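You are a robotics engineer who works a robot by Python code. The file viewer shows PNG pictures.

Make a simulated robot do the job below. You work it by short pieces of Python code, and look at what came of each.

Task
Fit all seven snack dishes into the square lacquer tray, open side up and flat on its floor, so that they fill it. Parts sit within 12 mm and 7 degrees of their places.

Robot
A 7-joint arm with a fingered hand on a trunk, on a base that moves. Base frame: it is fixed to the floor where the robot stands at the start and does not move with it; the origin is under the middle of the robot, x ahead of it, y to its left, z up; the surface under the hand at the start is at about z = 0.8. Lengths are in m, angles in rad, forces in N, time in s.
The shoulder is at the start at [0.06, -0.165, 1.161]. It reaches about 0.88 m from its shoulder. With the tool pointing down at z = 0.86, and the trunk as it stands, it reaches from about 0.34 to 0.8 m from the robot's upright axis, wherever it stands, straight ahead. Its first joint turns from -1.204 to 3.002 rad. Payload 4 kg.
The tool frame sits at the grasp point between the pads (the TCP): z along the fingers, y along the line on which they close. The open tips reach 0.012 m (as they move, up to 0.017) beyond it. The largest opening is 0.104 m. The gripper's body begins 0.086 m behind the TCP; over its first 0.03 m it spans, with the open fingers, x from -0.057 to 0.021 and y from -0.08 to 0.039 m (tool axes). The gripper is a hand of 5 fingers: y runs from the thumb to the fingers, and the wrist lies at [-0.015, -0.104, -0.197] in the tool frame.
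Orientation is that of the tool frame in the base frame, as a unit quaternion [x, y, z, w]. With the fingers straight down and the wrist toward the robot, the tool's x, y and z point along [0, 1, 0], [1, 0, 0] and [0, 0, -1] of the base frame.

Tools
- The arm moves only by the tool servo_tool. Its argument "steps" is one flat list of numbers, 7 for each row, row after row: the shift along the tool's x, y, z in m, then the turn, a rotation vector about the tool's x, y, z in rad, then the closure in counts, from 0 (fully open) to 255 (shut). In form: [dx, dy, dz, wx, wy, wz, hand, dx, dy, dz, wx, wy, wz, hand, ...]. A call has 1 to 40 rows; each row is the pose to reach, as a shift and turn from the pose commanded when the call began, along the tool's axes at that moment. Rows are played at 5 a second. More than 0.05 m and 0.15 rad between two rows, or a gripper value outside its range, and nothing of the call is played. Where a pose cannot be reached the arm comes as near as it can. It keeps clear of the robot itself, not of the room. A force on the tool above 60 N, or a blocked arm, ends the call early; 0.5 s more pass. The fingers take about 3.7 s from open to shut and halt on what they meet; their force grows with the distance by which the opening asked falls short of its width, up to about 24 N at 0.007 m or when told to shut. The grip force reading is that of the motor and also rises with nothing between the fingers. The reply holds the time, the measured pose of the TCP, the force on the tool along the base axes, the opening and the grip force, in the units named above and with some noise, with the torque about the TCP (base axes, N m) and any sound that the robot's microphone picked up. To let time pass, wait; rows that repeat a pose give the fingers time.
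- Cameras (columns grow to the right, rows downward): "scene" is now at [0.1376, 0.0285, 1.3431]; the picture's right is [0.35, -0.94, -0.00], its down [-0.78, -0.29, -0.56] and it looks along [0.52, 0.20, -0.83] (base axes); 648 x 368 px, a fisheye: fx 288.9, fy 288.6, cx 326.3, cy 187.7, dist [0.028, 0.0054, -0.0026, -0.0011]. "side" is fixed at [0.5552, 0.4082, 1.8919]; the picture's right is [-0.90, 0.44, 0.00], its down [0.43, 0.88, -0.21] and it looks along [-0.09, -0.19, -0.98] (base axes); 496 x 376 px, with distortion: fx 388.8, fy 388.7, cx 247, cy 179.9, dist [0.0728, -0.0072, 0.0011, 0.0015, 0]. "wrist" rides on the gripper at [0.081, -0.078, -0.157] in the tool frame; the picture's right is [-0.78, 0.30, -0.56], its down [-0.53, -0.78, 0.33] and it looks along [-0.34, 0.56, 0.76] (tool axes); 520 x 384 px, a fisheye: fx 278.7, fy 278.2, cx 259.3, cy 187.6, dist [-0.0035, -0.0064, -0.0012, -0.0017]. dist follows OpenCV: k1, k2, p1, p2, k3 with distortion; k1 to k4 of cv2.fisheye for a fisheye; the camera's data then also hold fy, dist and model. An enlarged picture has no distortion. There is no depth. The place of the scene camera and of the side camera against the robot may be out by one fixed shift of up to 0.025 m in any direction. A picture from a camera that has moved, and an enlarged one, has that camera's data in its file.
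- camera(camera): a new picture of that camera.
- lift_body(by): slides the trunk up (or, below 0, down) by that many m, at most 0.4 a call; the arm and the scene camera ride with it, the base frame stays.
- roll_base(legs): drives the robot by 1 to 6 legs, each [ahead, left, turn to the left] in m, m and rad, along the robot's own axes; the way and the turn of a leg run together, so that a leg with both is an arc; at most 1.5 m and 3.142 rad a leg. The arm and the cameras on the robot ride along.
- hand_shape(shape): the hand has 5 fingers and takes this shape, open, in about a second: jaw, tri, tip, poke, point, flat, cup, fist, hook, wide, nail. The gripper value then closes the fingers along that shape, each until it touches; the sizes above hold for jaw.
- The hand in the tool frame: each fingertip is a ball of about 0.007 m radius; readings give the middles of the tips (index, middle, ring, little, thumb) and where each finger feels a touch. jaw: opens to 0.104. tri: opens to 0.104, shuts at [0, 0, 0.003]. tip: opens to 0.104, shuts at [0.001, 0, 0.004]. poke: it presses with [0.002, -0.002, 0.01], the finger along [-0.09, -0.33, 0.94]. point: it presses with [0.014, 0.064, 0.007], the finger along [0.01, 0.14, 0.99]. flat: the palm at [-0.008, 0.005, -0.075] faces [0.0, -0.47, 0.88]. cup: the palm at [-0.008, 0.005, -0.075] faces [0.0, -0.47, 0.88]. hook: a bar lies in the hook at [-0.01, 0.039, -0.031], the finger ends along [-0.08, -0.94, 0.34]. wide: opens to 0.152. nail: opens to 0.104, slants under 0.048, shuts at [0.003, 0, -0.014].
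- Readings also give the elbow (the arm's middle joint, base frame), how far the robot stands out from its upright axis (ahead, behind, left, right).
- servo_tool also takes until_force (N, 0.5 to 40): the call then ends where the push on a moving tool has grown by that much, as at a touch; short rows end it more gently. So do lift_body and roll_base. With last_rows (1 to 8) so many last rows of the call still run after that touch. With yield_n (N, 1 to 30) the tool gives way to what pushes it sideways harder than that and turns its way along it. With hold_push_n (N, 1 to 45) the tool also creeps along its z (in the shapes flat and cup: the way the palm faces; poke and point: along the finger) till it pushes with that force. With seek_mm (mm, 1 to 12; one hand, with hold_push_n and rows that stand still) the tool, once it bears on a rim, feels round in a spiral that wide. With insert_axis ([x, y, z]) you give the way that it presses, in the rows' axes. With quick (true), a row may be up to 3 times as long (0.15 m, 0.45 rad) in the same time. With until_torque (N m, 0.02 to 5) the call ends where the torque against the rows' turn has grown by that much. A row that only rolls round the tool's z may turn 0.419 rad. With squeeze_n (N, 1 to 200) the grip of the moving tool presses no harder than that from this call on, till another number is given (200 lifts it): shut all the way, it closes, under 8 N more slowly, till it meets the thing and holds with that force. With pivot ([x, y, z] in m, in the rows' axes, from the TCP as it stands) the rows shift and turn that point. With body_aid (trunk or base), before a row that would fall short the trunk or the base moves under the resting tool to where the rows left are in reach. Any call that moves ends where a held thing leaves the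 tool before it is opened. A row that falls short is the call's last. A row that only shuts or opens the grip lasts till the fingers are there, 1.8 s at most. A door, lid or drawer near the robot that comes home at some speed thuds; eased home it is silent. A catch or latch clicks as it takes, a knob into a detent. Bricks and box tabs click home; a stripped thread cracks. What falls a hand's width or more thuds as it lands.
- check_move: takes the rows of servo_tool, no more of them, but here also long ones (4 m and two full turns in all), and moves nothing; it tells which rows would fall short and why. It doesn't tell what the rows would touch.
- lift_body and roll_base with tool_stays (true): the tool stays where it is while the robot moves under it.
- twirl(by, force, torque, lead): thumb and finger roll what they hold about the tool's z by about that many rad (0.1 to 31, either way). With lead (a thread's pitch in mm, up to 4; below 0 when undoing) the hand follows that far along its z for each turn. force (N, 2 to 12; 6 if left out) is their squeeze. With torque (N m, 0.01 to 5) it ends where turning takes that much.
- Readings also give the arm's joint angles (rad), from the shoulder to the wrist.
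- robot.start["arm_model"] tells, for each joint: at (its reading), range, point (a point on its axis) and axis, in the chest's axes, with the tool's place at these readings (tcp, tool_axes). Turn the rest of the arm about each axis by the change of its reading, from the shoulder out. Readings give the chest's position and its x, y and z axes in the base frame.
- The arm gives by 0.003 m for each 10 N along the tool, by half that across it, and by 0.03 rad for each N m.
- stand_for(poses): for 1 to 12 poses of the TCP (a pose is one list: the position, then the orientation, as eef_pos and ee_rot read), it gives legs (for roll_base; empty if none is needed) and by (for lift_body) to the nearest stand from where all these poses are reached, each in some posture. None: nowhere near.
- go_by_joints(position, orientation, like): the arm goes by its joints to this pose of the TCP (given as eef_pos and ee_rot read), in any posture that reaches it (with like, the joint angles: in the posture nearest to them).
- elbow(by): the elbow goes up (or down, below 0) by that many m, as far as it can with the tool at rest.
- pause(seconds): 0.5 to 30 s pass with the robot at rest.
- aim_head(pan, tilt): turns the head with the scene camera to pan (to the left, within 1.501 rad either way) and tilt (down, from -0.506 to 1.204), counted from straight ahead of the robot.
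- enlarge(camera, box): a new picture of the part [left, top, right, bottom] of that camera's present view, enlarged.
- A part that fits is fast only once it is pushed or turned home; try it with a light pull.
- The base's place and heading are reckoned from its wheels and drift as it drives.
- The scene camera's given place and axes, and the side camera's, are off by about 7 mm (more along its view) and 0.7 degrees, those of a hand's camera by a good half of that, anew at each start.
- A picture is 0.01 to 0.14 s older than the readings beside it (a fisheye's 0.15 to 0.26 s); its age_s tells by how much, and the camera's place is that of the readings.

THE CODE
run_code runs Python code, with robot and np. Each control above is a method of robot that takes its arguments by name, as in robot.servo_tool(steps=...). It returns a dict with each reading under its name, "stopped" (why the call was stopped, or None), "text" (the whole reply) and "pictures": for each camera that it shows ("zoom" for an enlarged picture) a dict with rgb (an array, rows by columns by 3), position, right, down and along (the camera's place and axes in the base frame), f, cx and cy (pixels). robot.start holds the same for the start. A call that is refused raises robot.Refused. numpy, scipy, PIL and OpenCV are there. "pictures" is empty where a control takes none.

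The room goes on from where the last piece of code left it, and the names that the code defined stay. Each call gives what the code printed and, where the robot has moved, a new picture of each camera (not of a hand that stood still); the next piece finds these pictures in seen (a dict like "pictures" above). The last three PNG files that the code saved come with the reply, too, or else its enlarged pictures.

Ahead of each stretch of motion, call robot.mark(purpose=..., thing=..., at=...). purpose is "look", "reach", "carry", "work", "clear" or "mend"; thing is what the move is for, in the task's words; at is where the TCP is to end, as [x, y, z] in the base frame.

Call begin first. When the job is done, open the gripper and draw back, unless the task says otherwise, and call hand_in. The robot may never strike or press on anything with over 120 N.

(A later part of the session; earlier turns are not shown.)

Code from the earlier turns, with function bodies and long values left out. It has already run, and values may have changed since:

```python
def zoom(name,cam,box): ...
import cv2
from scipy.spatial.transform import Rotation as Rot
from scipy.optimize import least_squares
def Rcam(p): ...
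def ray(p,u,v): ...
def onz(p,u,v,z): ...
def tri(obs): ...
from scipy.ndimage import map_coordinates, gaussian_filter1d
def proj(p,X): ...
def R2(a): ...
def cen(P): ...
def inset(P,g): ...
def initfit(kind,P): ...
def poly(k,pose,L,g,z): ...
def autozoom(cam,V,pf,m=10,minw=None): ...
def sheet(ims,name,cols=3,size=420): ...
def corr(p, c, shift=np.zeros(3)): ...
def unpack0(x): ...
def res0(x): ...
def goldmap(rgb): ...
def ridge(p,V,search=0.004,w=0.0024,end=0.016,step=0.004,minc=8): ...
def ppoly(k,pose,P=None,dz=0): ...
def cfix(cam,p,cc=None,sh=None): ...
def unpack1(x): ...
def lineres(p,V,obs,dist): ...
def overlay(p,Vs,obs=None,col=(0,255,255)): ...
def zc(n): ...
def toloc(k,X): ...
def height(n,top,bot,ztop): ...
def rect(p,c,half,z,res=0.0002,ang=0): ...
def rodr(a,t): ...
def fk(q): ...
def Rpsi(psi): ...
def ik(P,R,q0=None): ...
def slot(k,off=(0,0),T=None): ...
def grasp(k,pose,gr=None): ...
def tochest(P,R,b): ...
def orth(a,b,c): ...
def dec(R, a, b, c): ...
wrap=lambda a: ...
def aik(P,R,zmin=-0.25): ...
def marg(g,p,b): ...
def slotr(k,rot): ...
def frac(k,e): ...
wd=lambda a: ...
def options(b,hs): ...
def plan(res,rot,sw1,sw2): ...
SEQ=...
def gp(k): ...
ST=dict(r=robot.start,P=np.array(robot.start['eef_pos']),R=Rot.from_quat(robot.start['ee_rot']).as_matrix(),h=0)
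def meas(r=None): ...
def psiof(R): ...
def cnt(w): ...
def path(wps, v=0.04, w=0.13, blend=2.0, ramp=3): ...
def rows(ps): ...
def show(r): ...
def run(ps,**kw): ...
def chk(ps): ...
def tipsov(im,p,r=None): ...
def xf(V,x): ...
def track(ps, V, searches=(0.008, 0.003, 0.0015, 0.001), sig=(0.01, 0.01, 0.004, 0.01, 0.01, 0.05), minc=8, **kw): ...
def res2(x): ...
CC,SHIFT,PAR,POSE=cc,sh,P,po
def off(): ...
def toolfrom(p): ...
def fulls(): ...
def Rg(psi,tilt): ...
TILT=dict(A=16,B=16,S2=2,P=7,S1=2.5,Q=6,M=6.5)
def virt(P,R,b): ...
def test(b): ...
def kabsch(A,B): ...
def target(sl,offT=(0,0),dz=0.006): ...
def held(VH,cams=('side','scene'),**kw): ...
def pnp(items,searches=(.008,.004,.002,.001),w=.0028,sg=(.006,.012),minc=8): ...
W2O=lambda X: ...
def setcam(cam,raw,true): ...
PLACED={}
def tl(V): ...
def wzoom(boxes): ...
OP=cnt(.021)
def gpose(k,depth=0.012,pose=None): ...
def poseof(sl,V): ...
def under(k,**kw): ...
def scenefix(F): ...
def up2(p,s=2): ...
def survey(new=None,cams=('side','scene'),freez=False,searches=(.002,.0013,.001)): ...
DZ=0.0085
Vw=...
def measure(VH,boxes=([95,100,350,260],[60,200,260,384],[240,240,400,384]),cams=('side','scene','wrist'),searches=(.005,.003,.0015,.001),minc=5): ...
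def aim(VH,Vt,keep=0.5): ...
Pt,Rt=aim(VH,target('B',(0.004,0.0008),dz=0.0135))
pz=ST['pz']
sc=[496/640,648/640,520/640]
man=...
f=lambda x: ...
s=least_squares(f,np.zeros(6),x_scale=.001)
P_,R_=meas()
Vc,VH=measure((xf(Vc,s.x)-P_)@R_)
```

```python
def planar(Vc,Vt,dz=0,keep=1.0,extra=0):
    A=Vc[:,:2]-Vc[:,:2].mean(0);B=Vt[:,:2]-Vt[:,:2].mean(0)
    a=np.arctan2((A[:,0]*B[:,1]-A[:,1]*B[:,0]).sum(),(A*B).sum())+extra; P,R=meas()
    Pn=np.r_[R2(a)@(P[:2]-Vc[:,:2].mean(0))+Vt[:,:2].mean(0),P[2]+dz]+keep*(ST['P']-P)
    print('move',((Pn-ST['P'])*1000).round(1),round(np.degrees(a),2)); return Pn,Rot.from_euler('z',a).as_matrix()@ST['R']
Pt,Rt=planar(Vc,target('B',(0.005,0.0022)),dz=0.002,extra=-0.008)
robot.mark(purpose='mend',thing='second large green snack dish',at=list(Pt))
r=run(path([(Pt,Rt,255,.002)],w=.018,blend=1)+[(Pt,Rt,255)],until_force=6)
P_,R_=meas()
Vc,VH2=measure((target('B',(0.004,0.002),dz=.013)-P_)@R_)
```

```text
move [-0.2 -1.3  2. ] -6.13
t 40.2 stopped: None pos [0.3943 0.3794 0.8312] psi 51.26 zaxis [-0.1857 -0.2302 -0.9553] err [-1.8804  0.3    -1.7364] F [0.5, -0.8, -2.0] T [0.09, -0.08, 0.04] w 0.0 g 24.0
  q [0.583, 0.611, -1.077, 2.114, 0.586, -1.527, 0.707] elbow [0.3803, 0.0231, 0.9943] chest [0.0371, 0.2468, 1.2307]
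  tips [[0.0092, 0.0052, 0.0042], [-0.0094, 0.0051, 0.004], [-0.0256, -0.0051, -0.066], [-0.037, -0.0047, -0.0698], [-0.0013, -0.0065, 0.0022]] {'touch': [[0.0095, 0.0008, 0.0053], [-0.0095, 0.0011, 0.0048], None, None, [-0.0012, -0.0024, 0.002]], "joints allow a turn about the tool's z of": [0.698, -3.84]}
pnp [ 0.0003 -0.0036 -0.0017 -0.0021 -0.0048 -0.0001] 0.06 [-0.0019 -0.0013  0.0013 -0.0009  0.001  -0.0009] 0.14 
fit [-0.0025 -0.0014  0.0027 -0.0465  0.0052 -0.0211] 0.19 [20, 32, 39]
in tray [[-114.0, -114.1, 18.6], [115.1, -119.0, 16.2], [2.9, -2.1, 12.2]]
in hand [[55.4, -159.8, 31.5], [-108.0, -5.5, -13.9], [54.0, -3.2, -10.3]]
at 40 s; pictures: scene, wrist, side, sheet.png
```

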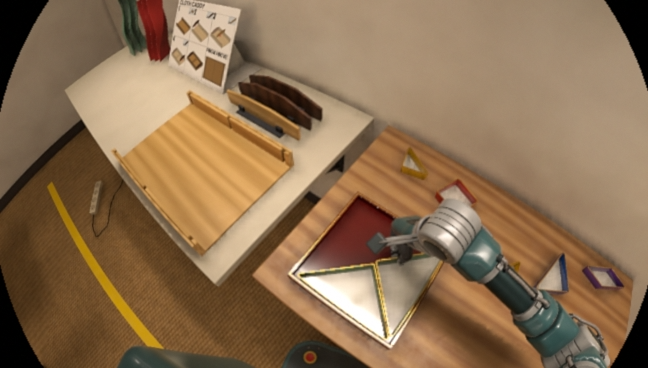

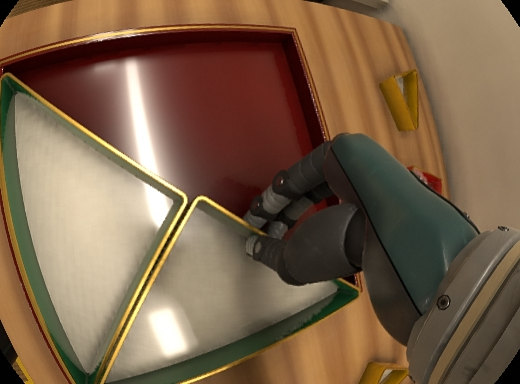

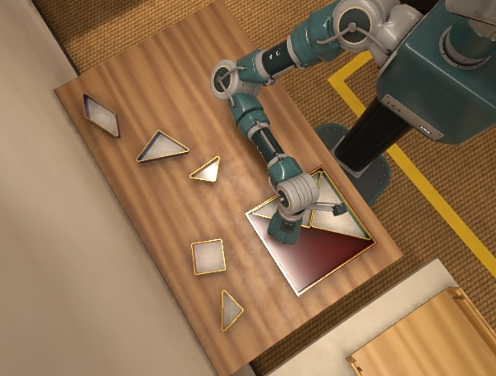

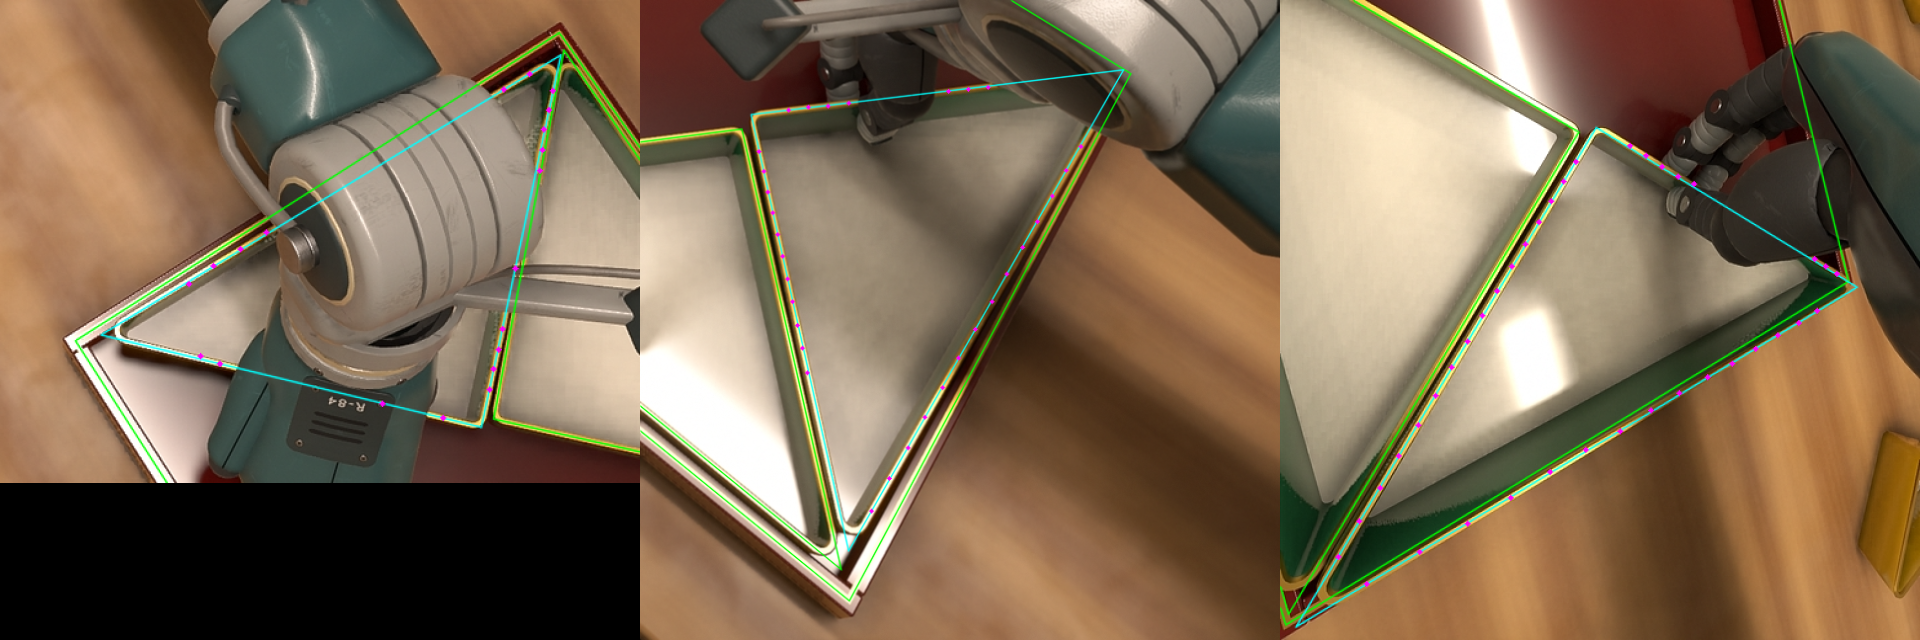

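```python
VH=VH2
Pt,Rt=aim(VH,target('B',(-0.001,-0.0014),dz=DZ+.001),keep=.5); Rt=Rt@Rot.from_rotvec([-.02,0,0]).as_matrix()
robot.mark(purpose='carry',thing='second large green snack dish',at=list(Pt))
r=run(path([(Pt,Rt,255,.0015),(Pt-[0,0,.002],Rt,255,.001)],w=.02,blend=1),until_force=6)
Vc,VH=measure(VH,searches=(.003,.0015,.001))
```

```text
t 42.0 stopped: None pos [0.3915 0.377  0.8255] psi 52.40 zaxis [-0.1637 -0.1729 -0.9712] err [-0.875  -1.0099 -0.582 ] F [0.4, -2.3, 3.8] T [0.04, -0.02, 0.02] w 0.0 g 23.8
  q [0.541, 0.648, -1.075, 2.142, 0.548, -1.438, 0.7] elbow [0.3708, 0.0079, 0.9947] chest [0.0362, 0.2474, 1.2313]
  tips [[0.0092, 0.0052, 0.0042], [-0.0094, 0.0051, 0.004], [-0.0256, -0.0051, -0.066], [-0.037, -0.0047, -0.0698], [-0.0013, -0.0065, 0.0022]] {'touch': [[0.0087, 0.0014, 0.0048], [-0.0088, 0.0014, 0.004], None, None, [-0.0007, -0.0036, 0.0021]], "joints allow a turn about the tool's z of": [0.873, -3.84]}
pnp [ 0.0004 -0.0045 -0.0012 -0.0107 -0.0034  0.0016] 0.21 [-0.0018 -0.0024  0.0018 -0.0022  0.0006 -0.001 ] 0.18 
fit [-0.0003  0.0019  0.0035 -0.023   0.0192  0.0004] 0.3 [22, 30, 40]
in tray [[-116.3, -117.6, 11.0], [112.9, -118.6, 9.6], [-1.2, -3.5, 9.6]]
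in hand [[57.0, -160.1, 24.7], [-106.5, -4.6, -15.9], [55.5, -2.3, -12.4]]
at 42 s; pictures: scene, wrist, side, sheet.png
```

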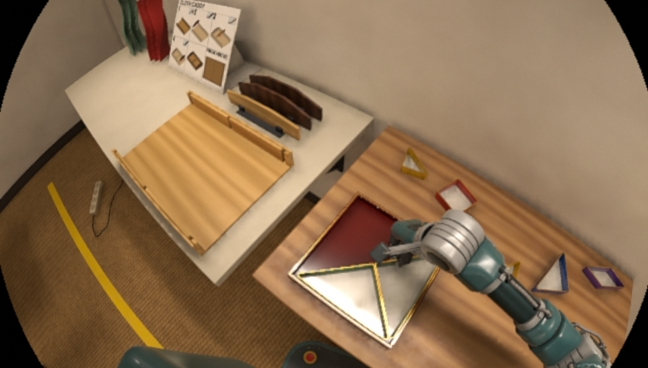

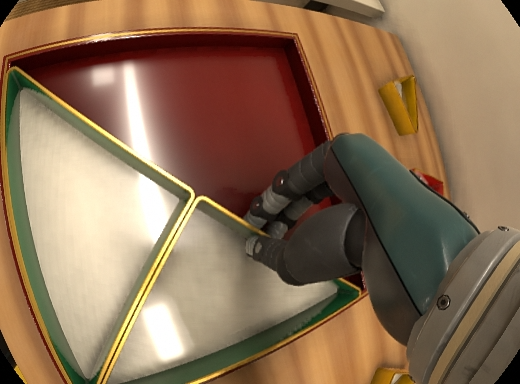

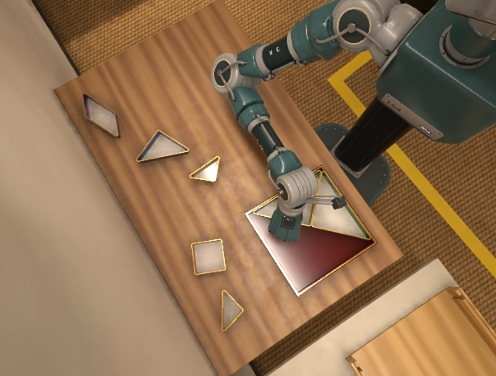

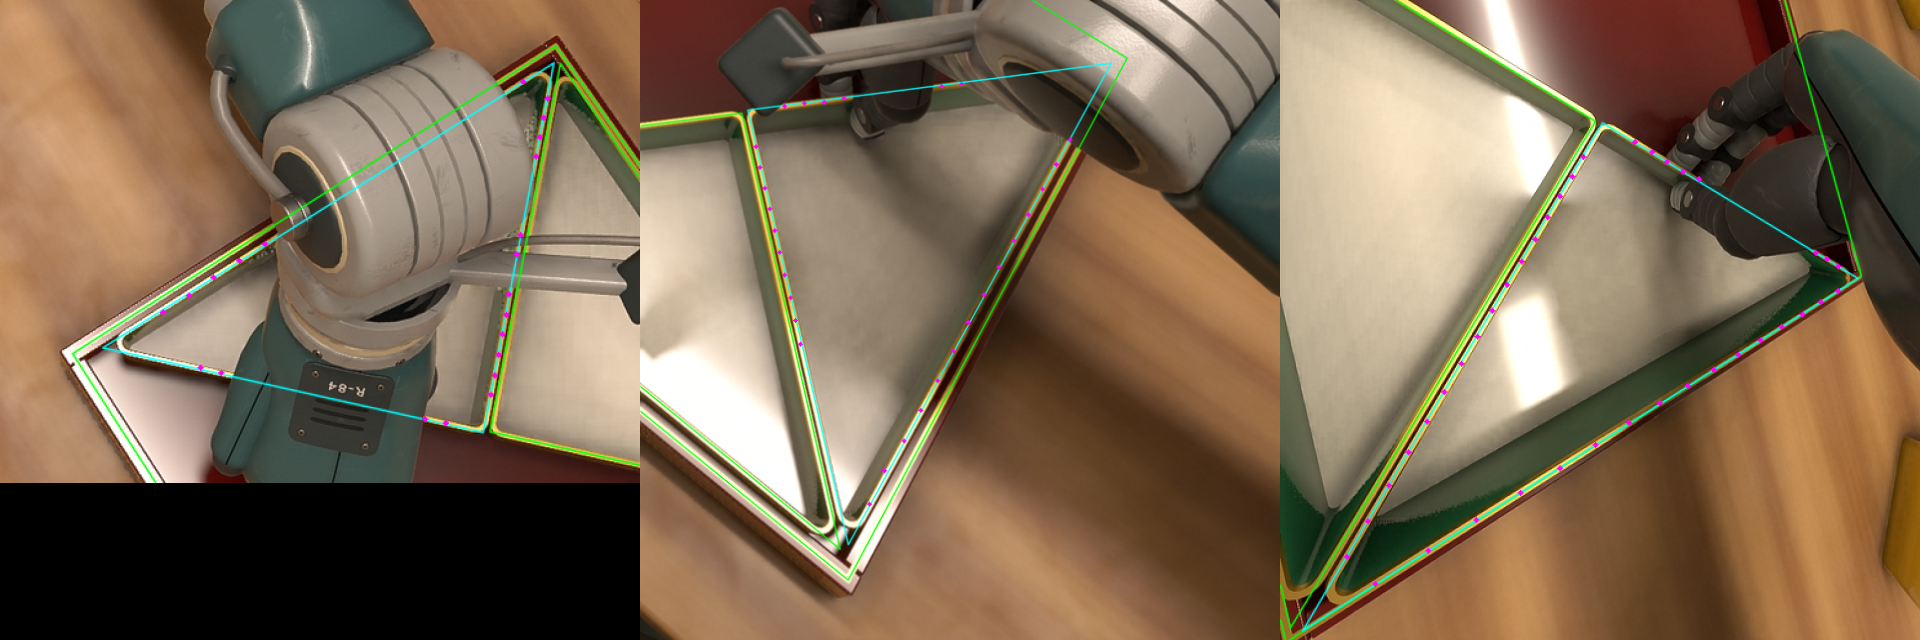

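```python
TILT.update(S1=1.5,S2=1,P=6,Q=6,M=6)
def leave_and_reach(prev,k,thing,check=True,hover=0.032):
    Pg,Rq=gpose(k); h0=ST['h']; ST['h']=OP
    mk=lambda:path([(ST['P']+[0,0,.04],ST['R'],OP,.018),(Pg+[0,0,.052],Rq,OP),(Pg+[0,0,hover],Rq,OP,.012)])
    t=robot.check_move(steps=rows(mk()))['text'].split('\n')[0]; print(t); ST['h']=h0
    if not t.startswith('every'): return False
    robot.mark(purpose='clear',thing=prev,at=list(ST['P']+[0,0,.04]))
    run([(ST['P']+[0,0,.001],ST['R'],OP)])
    robot.mark(purpose='reach',thing=thing,at=list(Pg)); run(mk()); return True
newB=poseof('B',Vc)
if leave_and_reach('second large green snack dish','S2','far small yellow snack dish'):
    survey({'B':newB},freez=True); x=under('S2',searches=(.004,.002,.001))
```

```text
every row is in reach
t 42.7 stopped: None pos [0.391  0.377  0.8245] psi 52.51 zaxis [-0.1624 -0.1694 -0.9721] err [-1.375  -1.0099 -2.582 ] F [-1.0, -0.4, 0.3] T [-0.03, 0.02, 0.0] w 0.0011 g 0.0
  q [0.538, 0.653, -1.073, 2.142, 0.546, -1.429, 0.698] elbow [0.3676, 0.0062, 0.995] chest [0.0361, 0.247, 1.2304]
  tips [[0.0093, 0.0071, 0.0042], [-0.0093, 0.007, 0.0039], [-0.0256, -0.0051, -0.066], [-0.037, -0.0047, -0.0698], [-0.001, -0.0104, 0.0027]] {'touch': [None, [-0.0082, 0.0002, 0.0041], None, None, [-0.0007, -0.0026, 0.0025]], "joints allow a turn about the tool's z of": [0.873, -3.84]}
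t 46.5 stopped: None pos [0.654  0.502  0.8489] psi -25.16 zaxis [-0.0225  0.0094 -0.9997] err [ 1.7791 -1.3229 -3.9059] F [-0.5, 1.2, 1.0] T [-0.01, -0.02, -0.02] w 0.0202 g 0.1
  q [0.932, 0.003, -0.906, 0.991, 0.063, -1.642, 1.518] elbow [0.4072, 0.2471, 1.039] chest [0.0373, 0.2496, 1.2316]
  tips [[0.0087, 0.0176, 0.0039], [-0.009, 0.0182, 0.0039], [-0.0253, -0.0074, -0.0559], [-0.0356, -0.0098, -0.0619], [-0.0003, -0.0199, 0.0031]] {"joints allow a turn about the tool's z of": [0.524, -2.443]}
scene [-0.0017 -0.0027  0.002  -0.003   0.0008 -0.0008] 0.19
A off mm [-1.1 -1.4] deg -0.25 z 9.9 res 0.10 [48, 48]
B off mm [-1.9 -0.7] deg -0.26 z 9.3 res 0.11 [35, 42]
under S2 [-0.0024  0.003   0.0014 -0.0013 -0.0005  0.011 ] 0.15952714977926577 29
at 47 s; pictures: scene, wrist, side, survey.png, under.png
```

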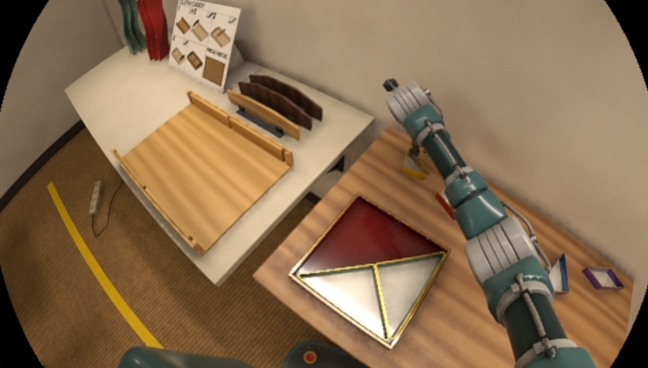

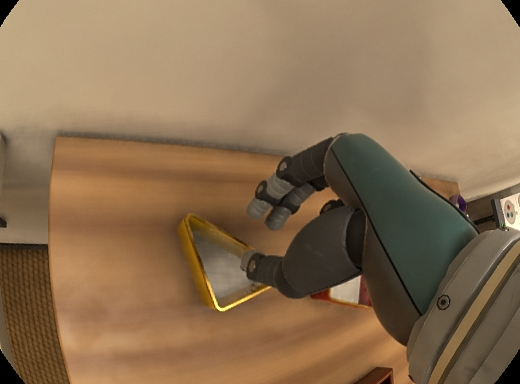

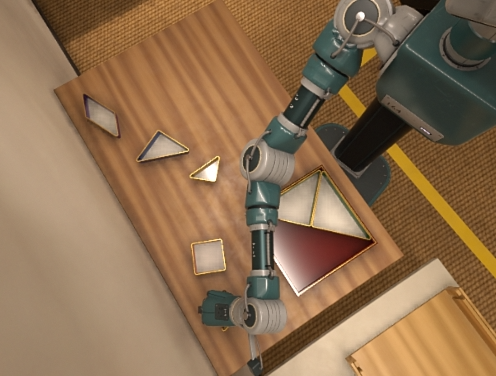

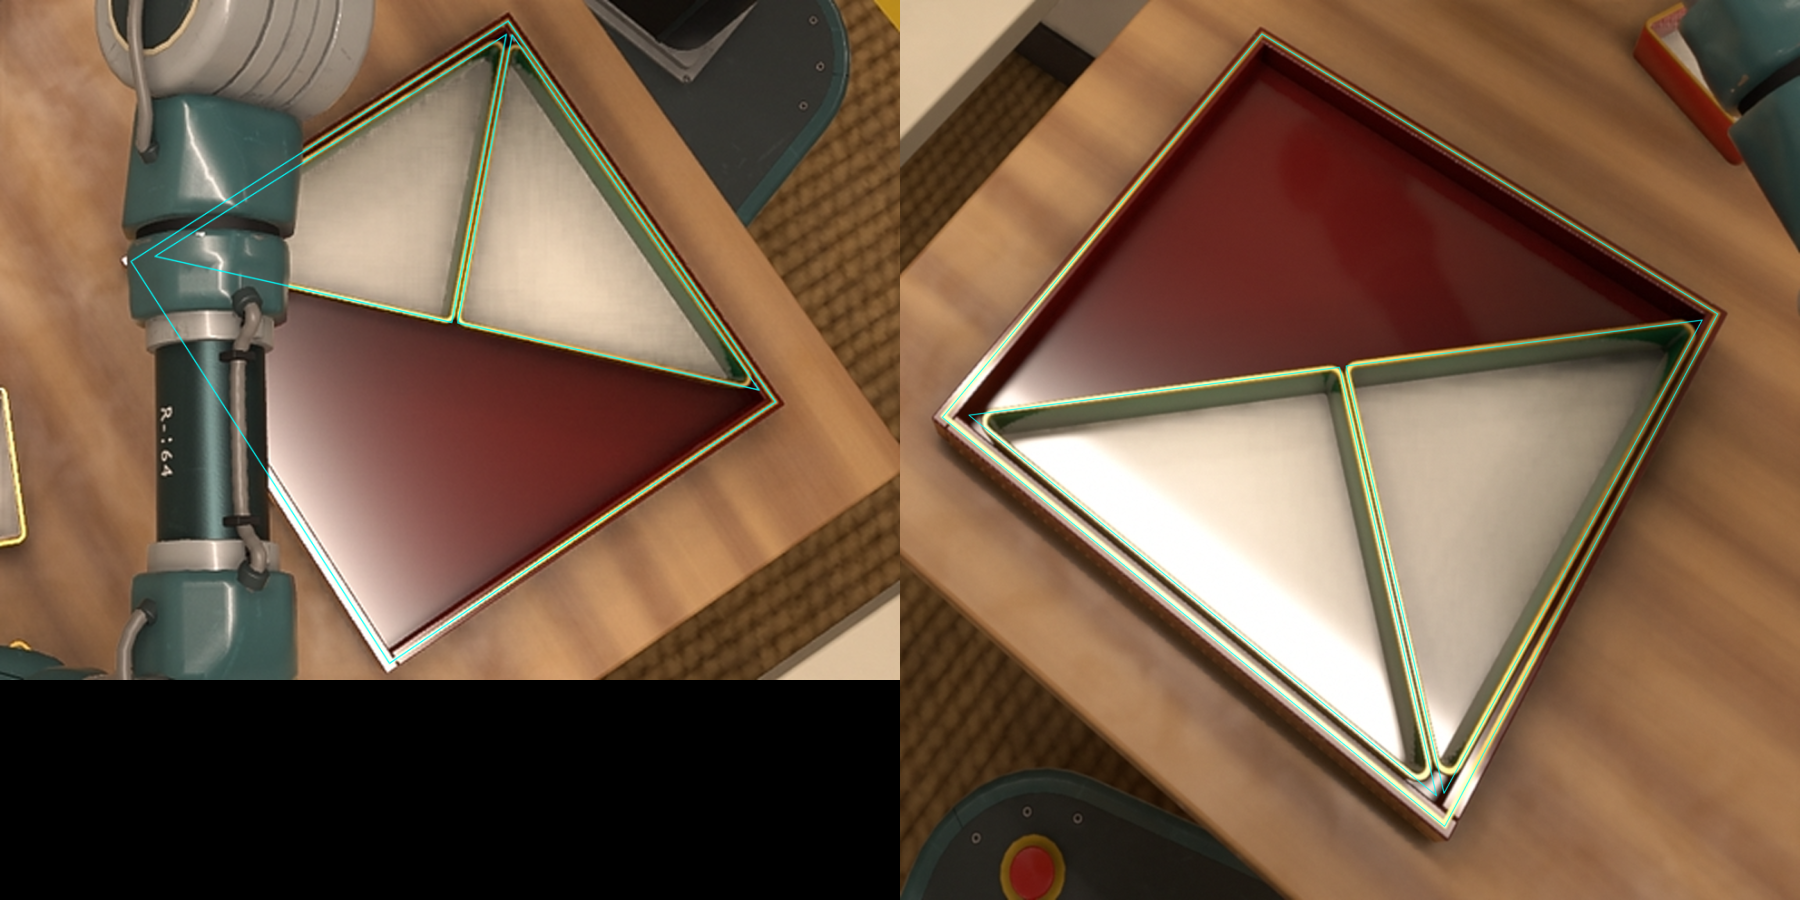

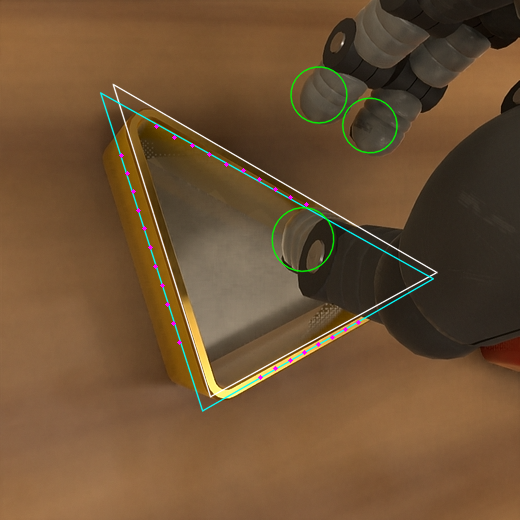

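```python
DZ=0.0092
ridge0=ridge
def ridgeY(p,V,search=0.004,w=0.0024,end=0.016,step=0.004,minc=8):
    # yellow dishes: use the rim's edge that lies away from the camera
    f=p['rgb'].astype(float); G=100*(np.minimum(f[...,0],f[...,1]*1.3)-f[...,2])/(f.max(2)+25); h,wd_=G.shape; out=[]; n=len(V)
    for i in range(n):
        a,b=V[i],V[(i+1)%n]; l=np.linalg.norm(b-a); d=(b-a)/l; nn=np.array([-d[1],d[0],0])
        tn=((a-p['position'])@nn)/(p['position'][2]-a[2]); sg=1 if tn>0 else -1; hw=sg*(0.00125+0.0006*abs(tn))
        ss=np.arange(-search-.001,search+.001,0.0001)
        for t in np.linspace(end,l-end,int(np.clip((l-2*end)/step,3,16))):
            prof=0;ok=True
            for dt in (-.001,0,.001):
                uv=proj(p,a+d*(t+dt)+(ss[:,None]+hw)*nn)
                if uv.min()<1 or uv[:,0].max()>wd_-2 or uv[:,1].max()>h-2: ok=False;break
                prof=prof+map_coordinates(G,[uv[:,1],uv[:,0]],order=1)/3
            if not ok: continue
            sm=gaussian_filter1d(prof,2); g=-sg*np.gradient(sm); j=10+np.argmax(g[10:-10])
            if sm[j-8*sg]-sm[j+8*sg]<18 or sm[j-8*sg]<40: continue
            out.append((i,*proj(p,a+d*t+ss[j]*nn)[0],0))
    return np.array(out).reshape(-1,4)
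track0=track; MODE=dict(y=False)
def track(*a,**k):
    global ridge
    ridge=ridgeY if MODE['y'] else ridge0
    try: return track0(*a,**k)
    finally: ridge=ridge0
def pick(k,thing,corr_=(0,0,0),depth=0.012):
    Pg,Rq=gpose(k,depth); Pg=Pg+corr_; ST['P']=ST['P']+0.7*(meas()[0]-ST['P'])
    r=run(path([(Pg,Rq,OP)],v=0.008,blend=1),until_force=5)
    if r['stopped'] is not None: return None
    r=run([(ST['P'],ST['R'],255)])
    if sum(t is not None for t in r.get('touch',[]))<3: return None
    P_,R_=meas(); VH=(ppoly(k,POSE[k])+corr_-P_)@R_
    sl,e,e1,f,ti=SEQ[k]; VH=np.roll(VH,e-e1,axis=0)
    g=VH[e]+(VH[(e+1)%len(VH)]-VH[e])*f; VH[:,1]+=-0.001-np.tan(np.radians(TILT[k]))*(0.003-g[2])-g[1]
    robot.mark(purpose='carry',thing=thing,at=list(kabsch(VH,target(sl,dz=DZ))[0])); return VH
def carry(VH,sl,offT,dz=0.042):
    Pt,Rt=kabsch(VH,target(sl,offT,dz=dz))
    ps_=path([(ST['P']+[0,0,.008],ST['R'],255,.006),(ST['P']+[0,0,.055],ST['R'],255,.02),(Pt+[0,0,.018],Rt,255),(Pt,Rt,255,.007)],v=.03,w=.125,blend=2.5)
    t=robot.check_move(steps=rows(ps_))['text'].split('\n')[0]; print(len(ps_),t)
    if t.startswith('every'): run(ps_); return True
MODE['y']=True; x=under('S2',searches=(.004,.002,.001))
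cx=np.clip(x[:3]*.6,-.002,.002)*[1,1,0]
VH=pick('S2','far small yellow snack dish',cx)
if VH is not None and carry(VH,'S1',(0.002,0.003)):
    Vc,VH=measure(VH); print(tl(target('S1',dz=DZ)).round(1).tolist())
```

```text
under S2 [-0.0015 -0.0026 -0.0029  0.0002  0.0001  0.0032] 0.023021825679221567 23
t 48.2 stopped: None pos [0.65   0.5014 0.819 ] psi -25.16 zaxis [-0.0225  0.0094 -0.9997] err [-1.3243 -0.3806 -1.8059] F [-0.5, 0.5, -0.2] T [0.02, 0.02, -0.04] w 0.0202 g 0.0
  q [0.901, -0.009, -0.915, 0.939, 0.042, -1.578, 1.543] elbow [0.398, 0.2476, 1.0299] chest [0.0373, 0.2497, 1.2316]
  tips [[0.0087, 0.0176, 0.0039], [-0.009, 0.0182, 0.0039], [-0.0253, -0.0074, -0.0559], [-0.0356, -0.0098, -0.0619], [-0.0003, -0.0199, 0.0031]] {"joints allow a turn about the tool's z of": [0.524, -2.269]}
t 49.9 stopped: None pos [0.6503 0.5013 0.8191] psi -25.16 zaxis [-0.0225  0.0094 -0.9997] err [-1.0243 -0.4806 -1.7059] F [-0.6, -0.5, -0.2] T [0.02, 0.0, 0.01] w 0.0001 g 23.8
  q [0.901, -0.009, -0.916, 0.939, 0.042, -1.578, 1.543] elbow [0.398, 0.2476, 1.0299] chest [0.0374, 0.2496, 1.2316]
  tips [[0.0106, 0.0019, 0.0034], [-0.01, 0.0058, 0.0027], [-0.0242, -0.0069, -0.0611], [-0.036, -0.0075, -0.0671], [-0.0023, -0.0085, 0.0019]] {'mean force': [0.3, -0.04, 0.01], 'touch': [[0.0095, -0.0022, 0.0034], [-0.0108, 0.0024, 0.0035], None, None, [-0.0013, -0.0035, 0.003]], "joints allow a turn about the tool's z of": [0.524, -2.269]}
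26 every row is in reach
t 55.6 stopped: None pos [0.3417 0.4775 0.8644] psi 97.00 zaxis [-0.0025 -0.0242 -0.9997] err [-2.6064  0.9305  3.3158] F [-0.6, 0.3, -0.2] T [-0.01, 0.01, 0.0] w 0.0001 g 24.1
  q [0.792, 0.527, -1.278, 2.054, 0.864, -1.117, 0.096] elbow [0.4162, 0.0677, 1.026] chest [0.0373, 0.2469, 1.2306]
  tips [[0.0075, 0.0039, 0.0043], [-0.0125, 0.004, 0.0032], [-0.0235, -0.0043, -0.0646], [-0.0369, -0.006, -0.0698], [-0.0015, -0.0082, 0.0028]] {'touch': [[0.0073, 0.0006, 0.0041], [-0.0129, 0.0002, 0.0014], None, None, [-0.0008, -0.003, 0.003]], "joints allow a turn about the tool's z of": [1.745, -3.316]}
pnp [ 0.0078 -0.0009 -0.0041  0.0044 -0.0282  0.0095] 0.19 [-0.0016 -0.0022  0.0014 -0.002   0.0006 -0.0007] 0.18 
fit [-0.002  -0.004   0.0062  0.005  -0.052  -0.0192] 0.29 [3, 11, 23]
in tray [[52.2, 57.2, 54.0], [-57.2, 59.3, 49.0], [-3.6, 3.5, 51.5]]
in hand [[-51.7, -6.2, -19.6], [57.7, -4.0, -14.0], [4.0, -59.9, -15.5]]
[[54.8, 57.7, 9.2], [-54.8, 57.7, 9.2], [0.0, 2.9, 9.2]]
at 56 s; pictures: scene, wrist, side, under.png, sheet.png
```

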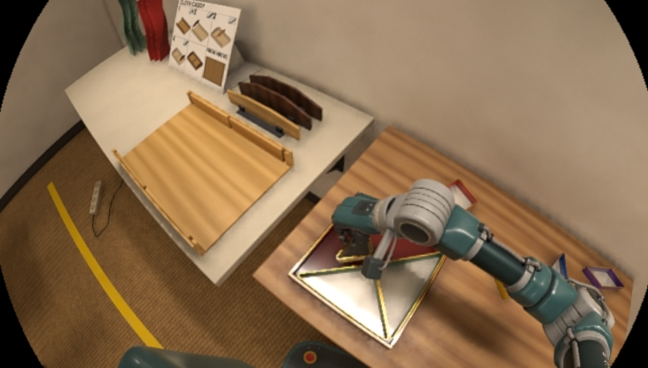

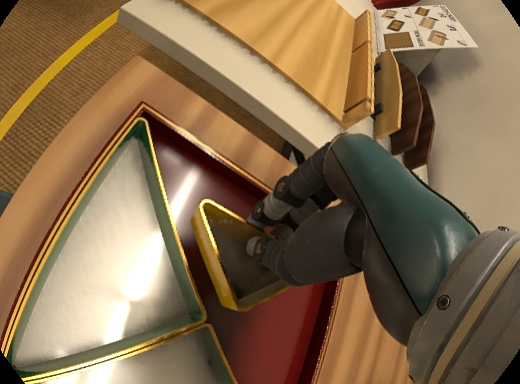

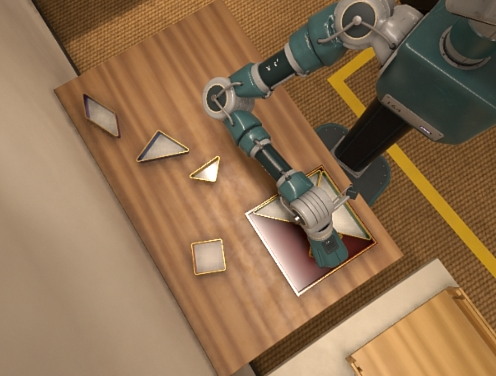

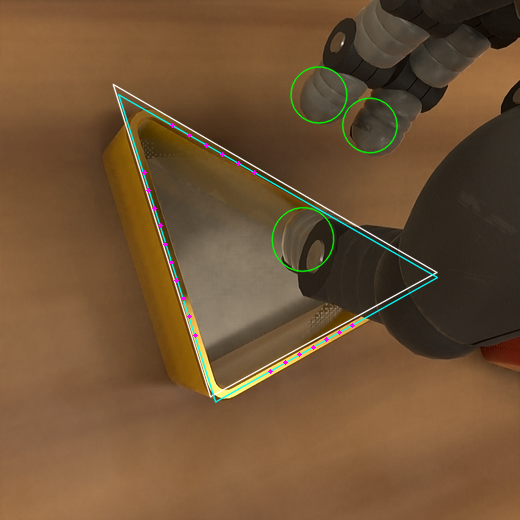

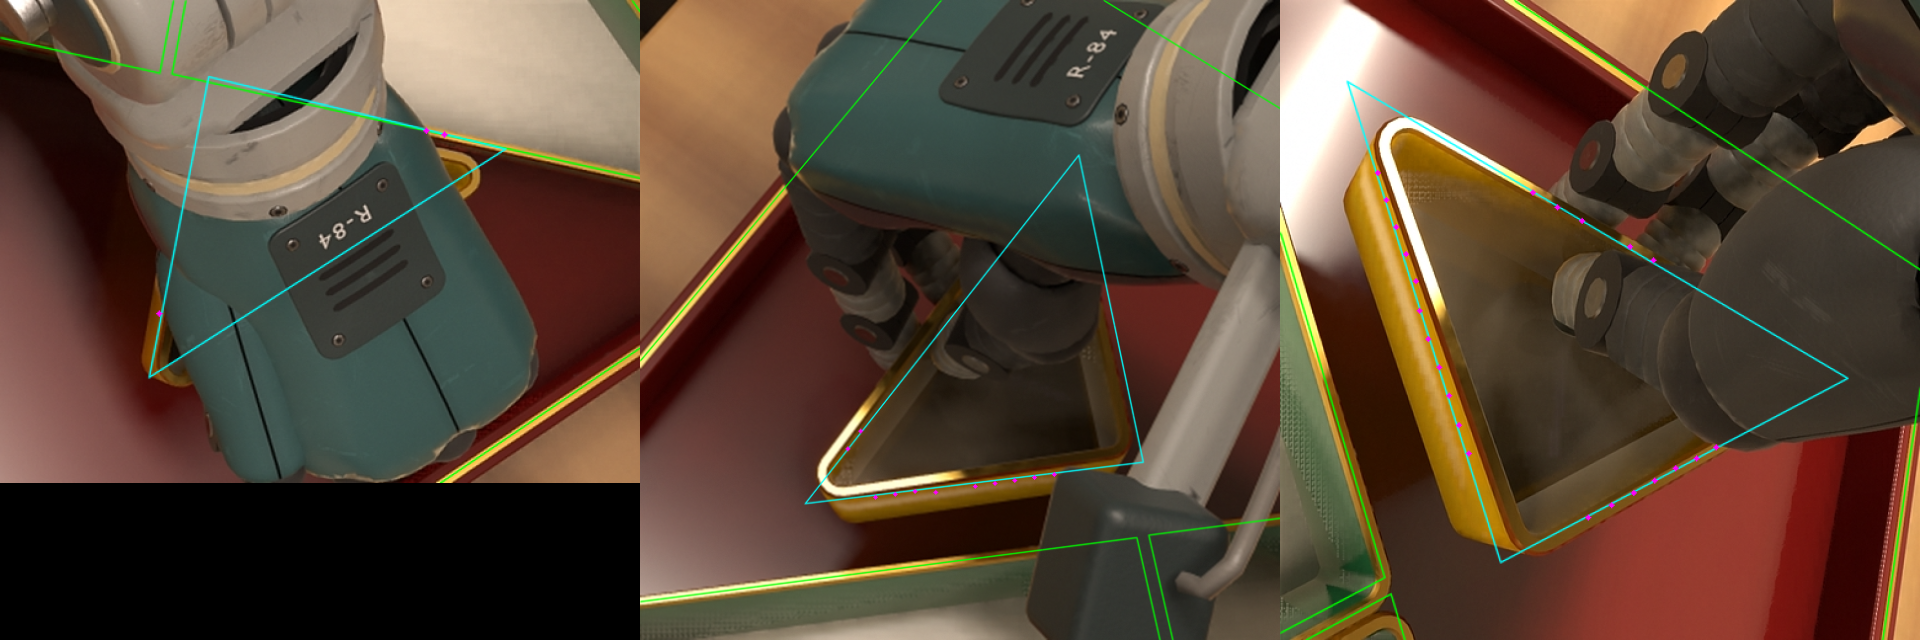

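```python
def edgescore(ps,refs):
    # ridge-strength maps for a coarse, multi-start camera search
    Ms=[]
    for p in ps:
        G=goldmap(p['rgb']).astype(np.float32); s=0.0013*p['f']/0.25
        Ms.append(np.clip(cv2.GaussianBlur(G,(0,0),s*.6)-cv2.GaussianBlur(G,(0,0),s*2),-5,20))
    E=np.vstack([V[i]+(V[(i+1)%len(V)]-V[i])*t for V in refs for i in range(len(V)) for t in np.linspace(.08,.92,int(np.linalg.norm(V[(i+1)%len(V)]-V[i])/.008))])
    def sc(c):
        t=0
        for p,M in zip(ps,Ms):
            uv=proj(corr(p,c),E); t+=map_coordinates(M,[uv[:,1],uv[:,0]],order=1).sum()
        return t
    return sc
from scipy.optimize import minimize
CW0=np.array([0,-.002,-.0015,-.002,-.003,.001])
def wristfix(boxes=([20,40,230,230],[200,30,350,200],[10,200,220,384],[190,240,400,384])):
    zw=wzoom(boxes); refs=[ppoly('T',POSE['T'])]+list(PLACED.values()); sc=edgescore(zw,refs); sg=np.r_[[.002]*3,[.003]*3]
    f=lambda u:-sc(CW0+u*sg)+15*u@u; rng=np.random.default_rng(0)
    U=rng.normal(size=(400,6)); U=U[np.argsort([f(u) for u in U])[:4]]
    b=min((minimize(f,u,method='Nelder-Mead',options=dict(maxfev=250,initial_simplex=u+np.vstack([np.zeros(6),.4*np.eye(6)]))) for u in U),key=lambda s:s.fun)
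    c0=CW0+b.x*sg; c1,_,e=pnp([(corr(p,c0),X) for p in zw for X in refs],searches=(.001,),sg=(.001,.002))
    ST['zw']=[corr(p,c0+c1) for p in zw]; return c0+c1,e
def look(VH,cams=('side','scene','wrist')):
    P,R=meas(); V=VH@R.T+P; F=fulls(); cw,e=wristfix(); cs,_,es=scenefix(F); cx=dict(side=np.zeros(6),scene=cs,wrist=cw)
    print('pnp',cw,round(e,2),cs,round(es,2)); ST['cw']=cw
    ST['pz']=[corr(cfix(c,autozoom(c,V,F[c],m=20 if c=='wrist' else 9)),cx[c]) for c in cams]
    # start guess: the dish keeps its place relative to the wrist camera
    a,b=corr(F['wrist'],CW0*.5),corr(F['wrist'],cw); return (V-a['position'])@Rcam(a)@Rcam(b).T+b['position']
def report(V2,obs):
    P,R=meas(); refs=[ppoly('T',POSE['T'])]+list(PLACED.values())
    print('in tray',tl(V2).round(1).tolist()); print('in hand',(1000*(V2-P)@R).round(1).tolist())
    sheet([overlay(dict(p,rgb=overlay(p,refs,col=(0,255,0))),[V2],o) for p,o in zip(ST['pz'],obs)],'sheet.png',cols=3,size=640)
    pw=ST['pz'][-1]; ST['Vcam']=(V2-pw['position'])@Rcam(pw)
    return V2,(V2-P)@R
def manual(V,pts_,sig=(.01,.01,.01,.05,.05,.1)):
    pz=ST['pz']; obs=[]
    for j,p in enumerate(pz):
        s=max(p['rgb'].shape[:2])/640; obs.append(np.array([(i,(u-640*j+.5)*s-.5,(v+.5)*s-.5,0) for i,u,v in pts_ if u//640==j]).reshape(-1,4))
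    ds=[np.linalg.norm(V.mean(0)-p['position']) for p in pz]
    f=lambda x:np.concatenate([lineres(p,xf(V,x),o,d)/0.0004 for p,o,d in zip(pz,obs,ds) if len(o)]+[x/np.array(sig)])
    s=least_squares(f,np.zeros(6),loss='soft_l1',x_scale=.001); print(s.x,(s.fun[:-6]*.4).round(1)); return report(xf(V,s.x),obs)
cw,e=wristfix(); print(cw,e)
q=ST['zw'][0]; ST['pz'][2]=dict(ST['pz'][2],**{k:q[k] for k in ('position','right','down','along')})
Vc,VH=manual(target('S1',(0,.004),dz=.045),[(1,1392,160),(1,1415,228),(1,1440,297),(1,1510,508),(0,1430,134),(0,1500,173),(0,1570,213),(2,1570,527),(2,1700,458),
 (1,860,488),(1,950,477),(1,1040,466),(0,835,449),(0,870,402),(2,1125,420),(2,1110,340),(1,450,158),(0,460,193),(2,162,330)])
sheet([overlay(p,[ppoly('T',POSE['T'])]+list(PLACED.values())) for p in ST['zw']],'a.png',cols=4,size=480)
```

```text
[ 0.0016 -0.0042 -0.0017 -0.0023 -0.0063  0.0012] 0.22724896022749425
[ 0.0003  0.0011 -0.0001  0.0104 -0.0396  0.0042] [ 0.3  0.   0.2 -0.5 -1.  -1.4  0.2  0.1  0.  -0.8  0.4  0.4  0.6  0.3  0.2 -0.  -0.   1.1  0. ]
in tray [[55.1, 63.0, 47.3], [-54.4, 62.6, 42.8], [0.6, 8.0, 44.7]]
in hand [[-54.6, -0.2, -13.0], [54.9, -0.6, -7.9], [-0.1, -55.2, -8.9]]
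at 56 s; pictures: sheet.png, a.png
```

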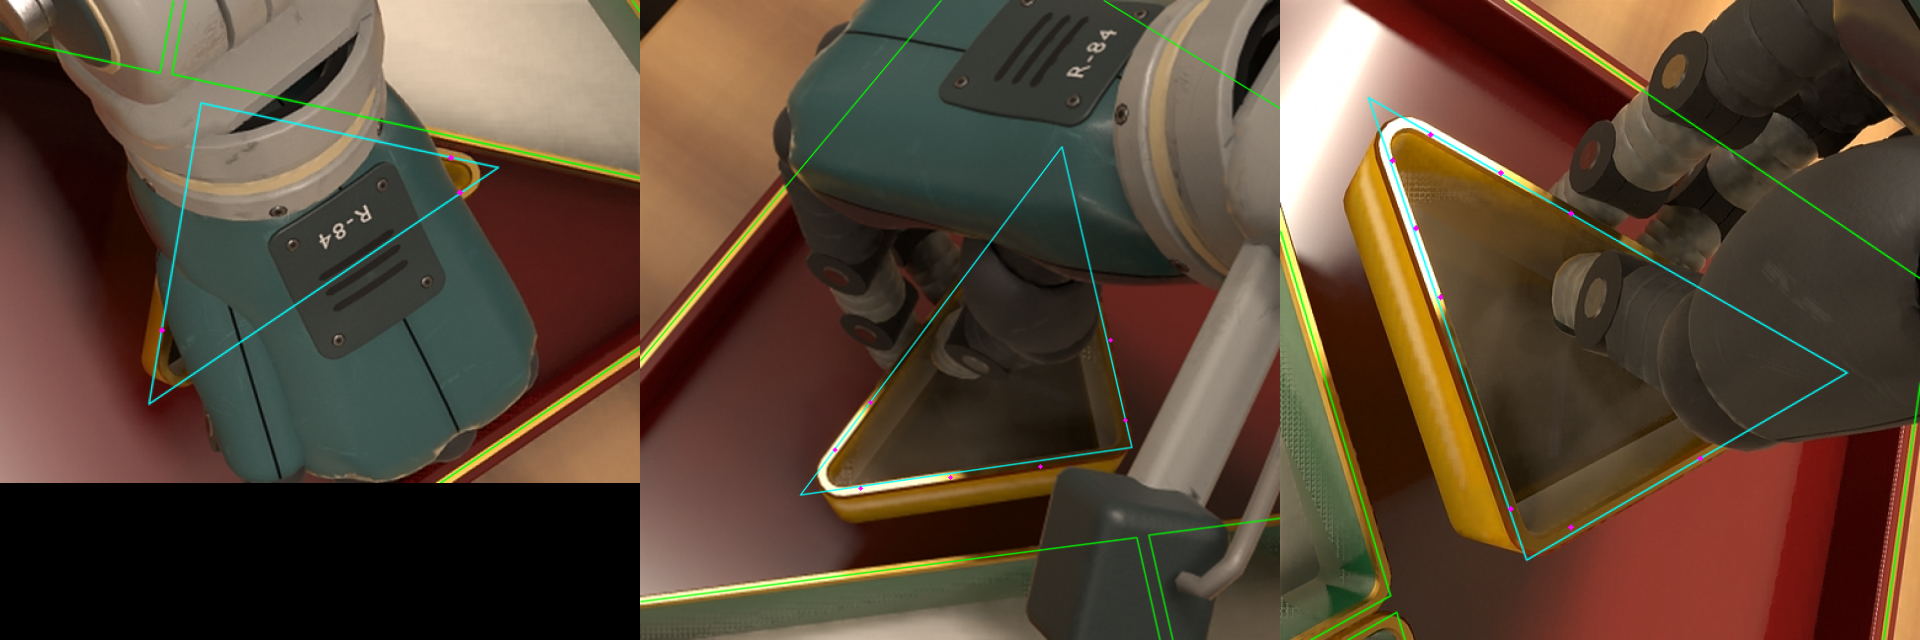

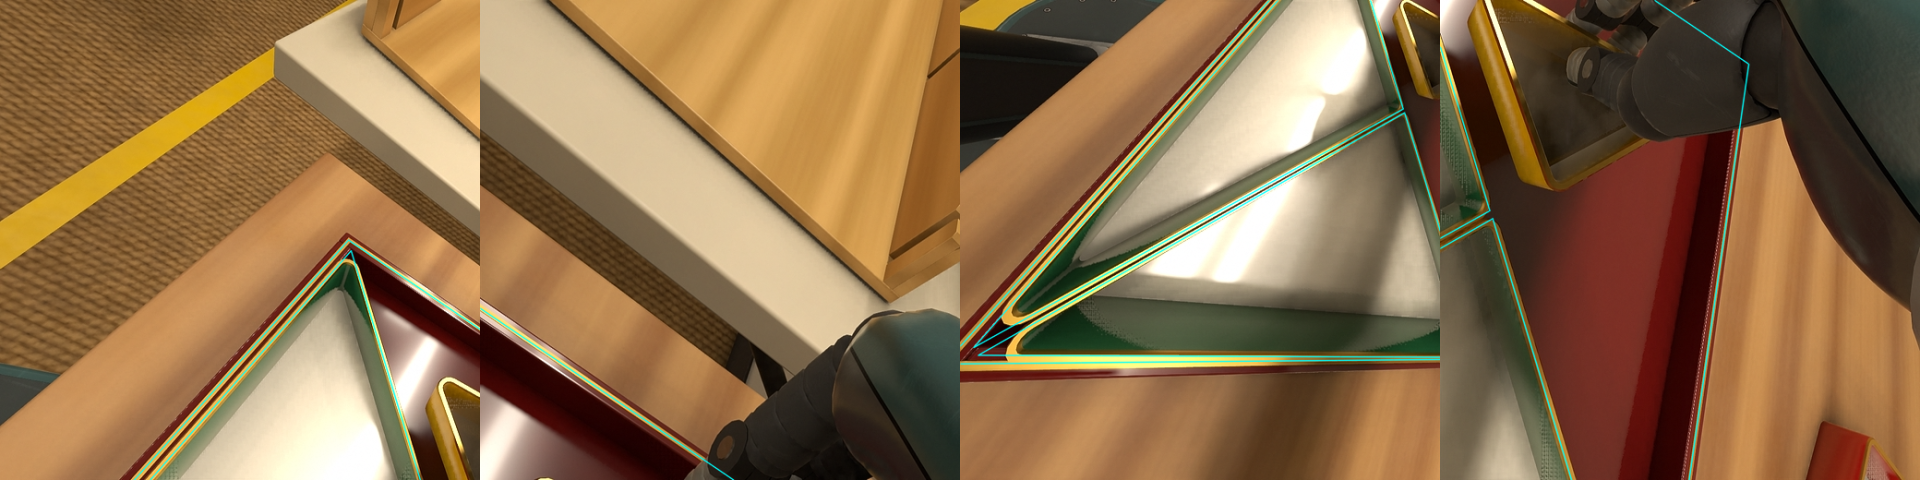

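```python
def lower(VH,sl,offT,dz=0.013,uf=4,keep=.5,v=.006):
    Pt,Rt=aim(VH,target(sl,offT,dz=dz),keep); z1=ST['P'][2]-.003
    return run(path([(np.r_[Pt[:2],z1],Rt,255,.004),(Pt,Rt,255,v)],w=.03,blend=1),until_force=uf)
def relook():
    look(VH); pw=ST['pz'][-1]; return ST['Vcam']@Rcam(pw).T+pw['position']
r=lower(VH,'S1',(0.001,-0.001),keep=.3)
Vc,VH=report(relook(),[None]*3)
```

```text
t 57.8 stopped: stopped in row 8: the force on the tool changed by as much as was asked; the commanded pose now lies on the row's line, as far along as the tool got pos [0.3418 0.4716 0.8439] psi 96.54 zaxis [-0.04   -0.0363 -0.9985] err [0. 0. 0.] F [-0.6, 0.0, -0.1] T [0.01, 0.02, 0.02] w 0.0001 g 24.2
  q [0.763, 0.538, -1.283, 2.012, 0.887, -1.079, 0.068] elbow [0.4119, 0.0585, 1.0181] chest [0.0373, 0.2469, 1.2305]
  tips [[0.0077, 0.0021, 0.0039], [-0.009, 0.0061, 0.0042], [-0.0235, -0.0043, -0.0646], [-0.0369, -0.006, -0.0698], [-0.0019, -0.0072, 0.0025]] {'touch': [[0.0081, -0.0019, 0.0026], [-0.01, 0.0019, 0.0026], None, None, [-0.0006, -0.0028, 0.0033]], "joints allow a turn about the tool's z of": [1.571, -3.316], 'stopped in row 8': "the force on the tool changed by as much as was asked; the commanded pose now lies on the row's line, as far along as the tool got"}
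pnp [ 0.0014 -0.0042  0.0003 -0.0029 -0.0053  0.0009] 0.25 [-0.0017 -0.002   0.0015 -0.0018  0.0007 -0.0008] 0.21
in tray [[55.1, 58.4, 24.9], [-54.5, 59.0, 24.6], [-0.0, 3.9, 24.9]]
in hand [[-54.7, 1.4, -13.3], [54.7, 1.1, -8.2], [-0.2, -53.5, -9.2]]
at 58 s; pictures: scene, wrist, side, sheet.png
```

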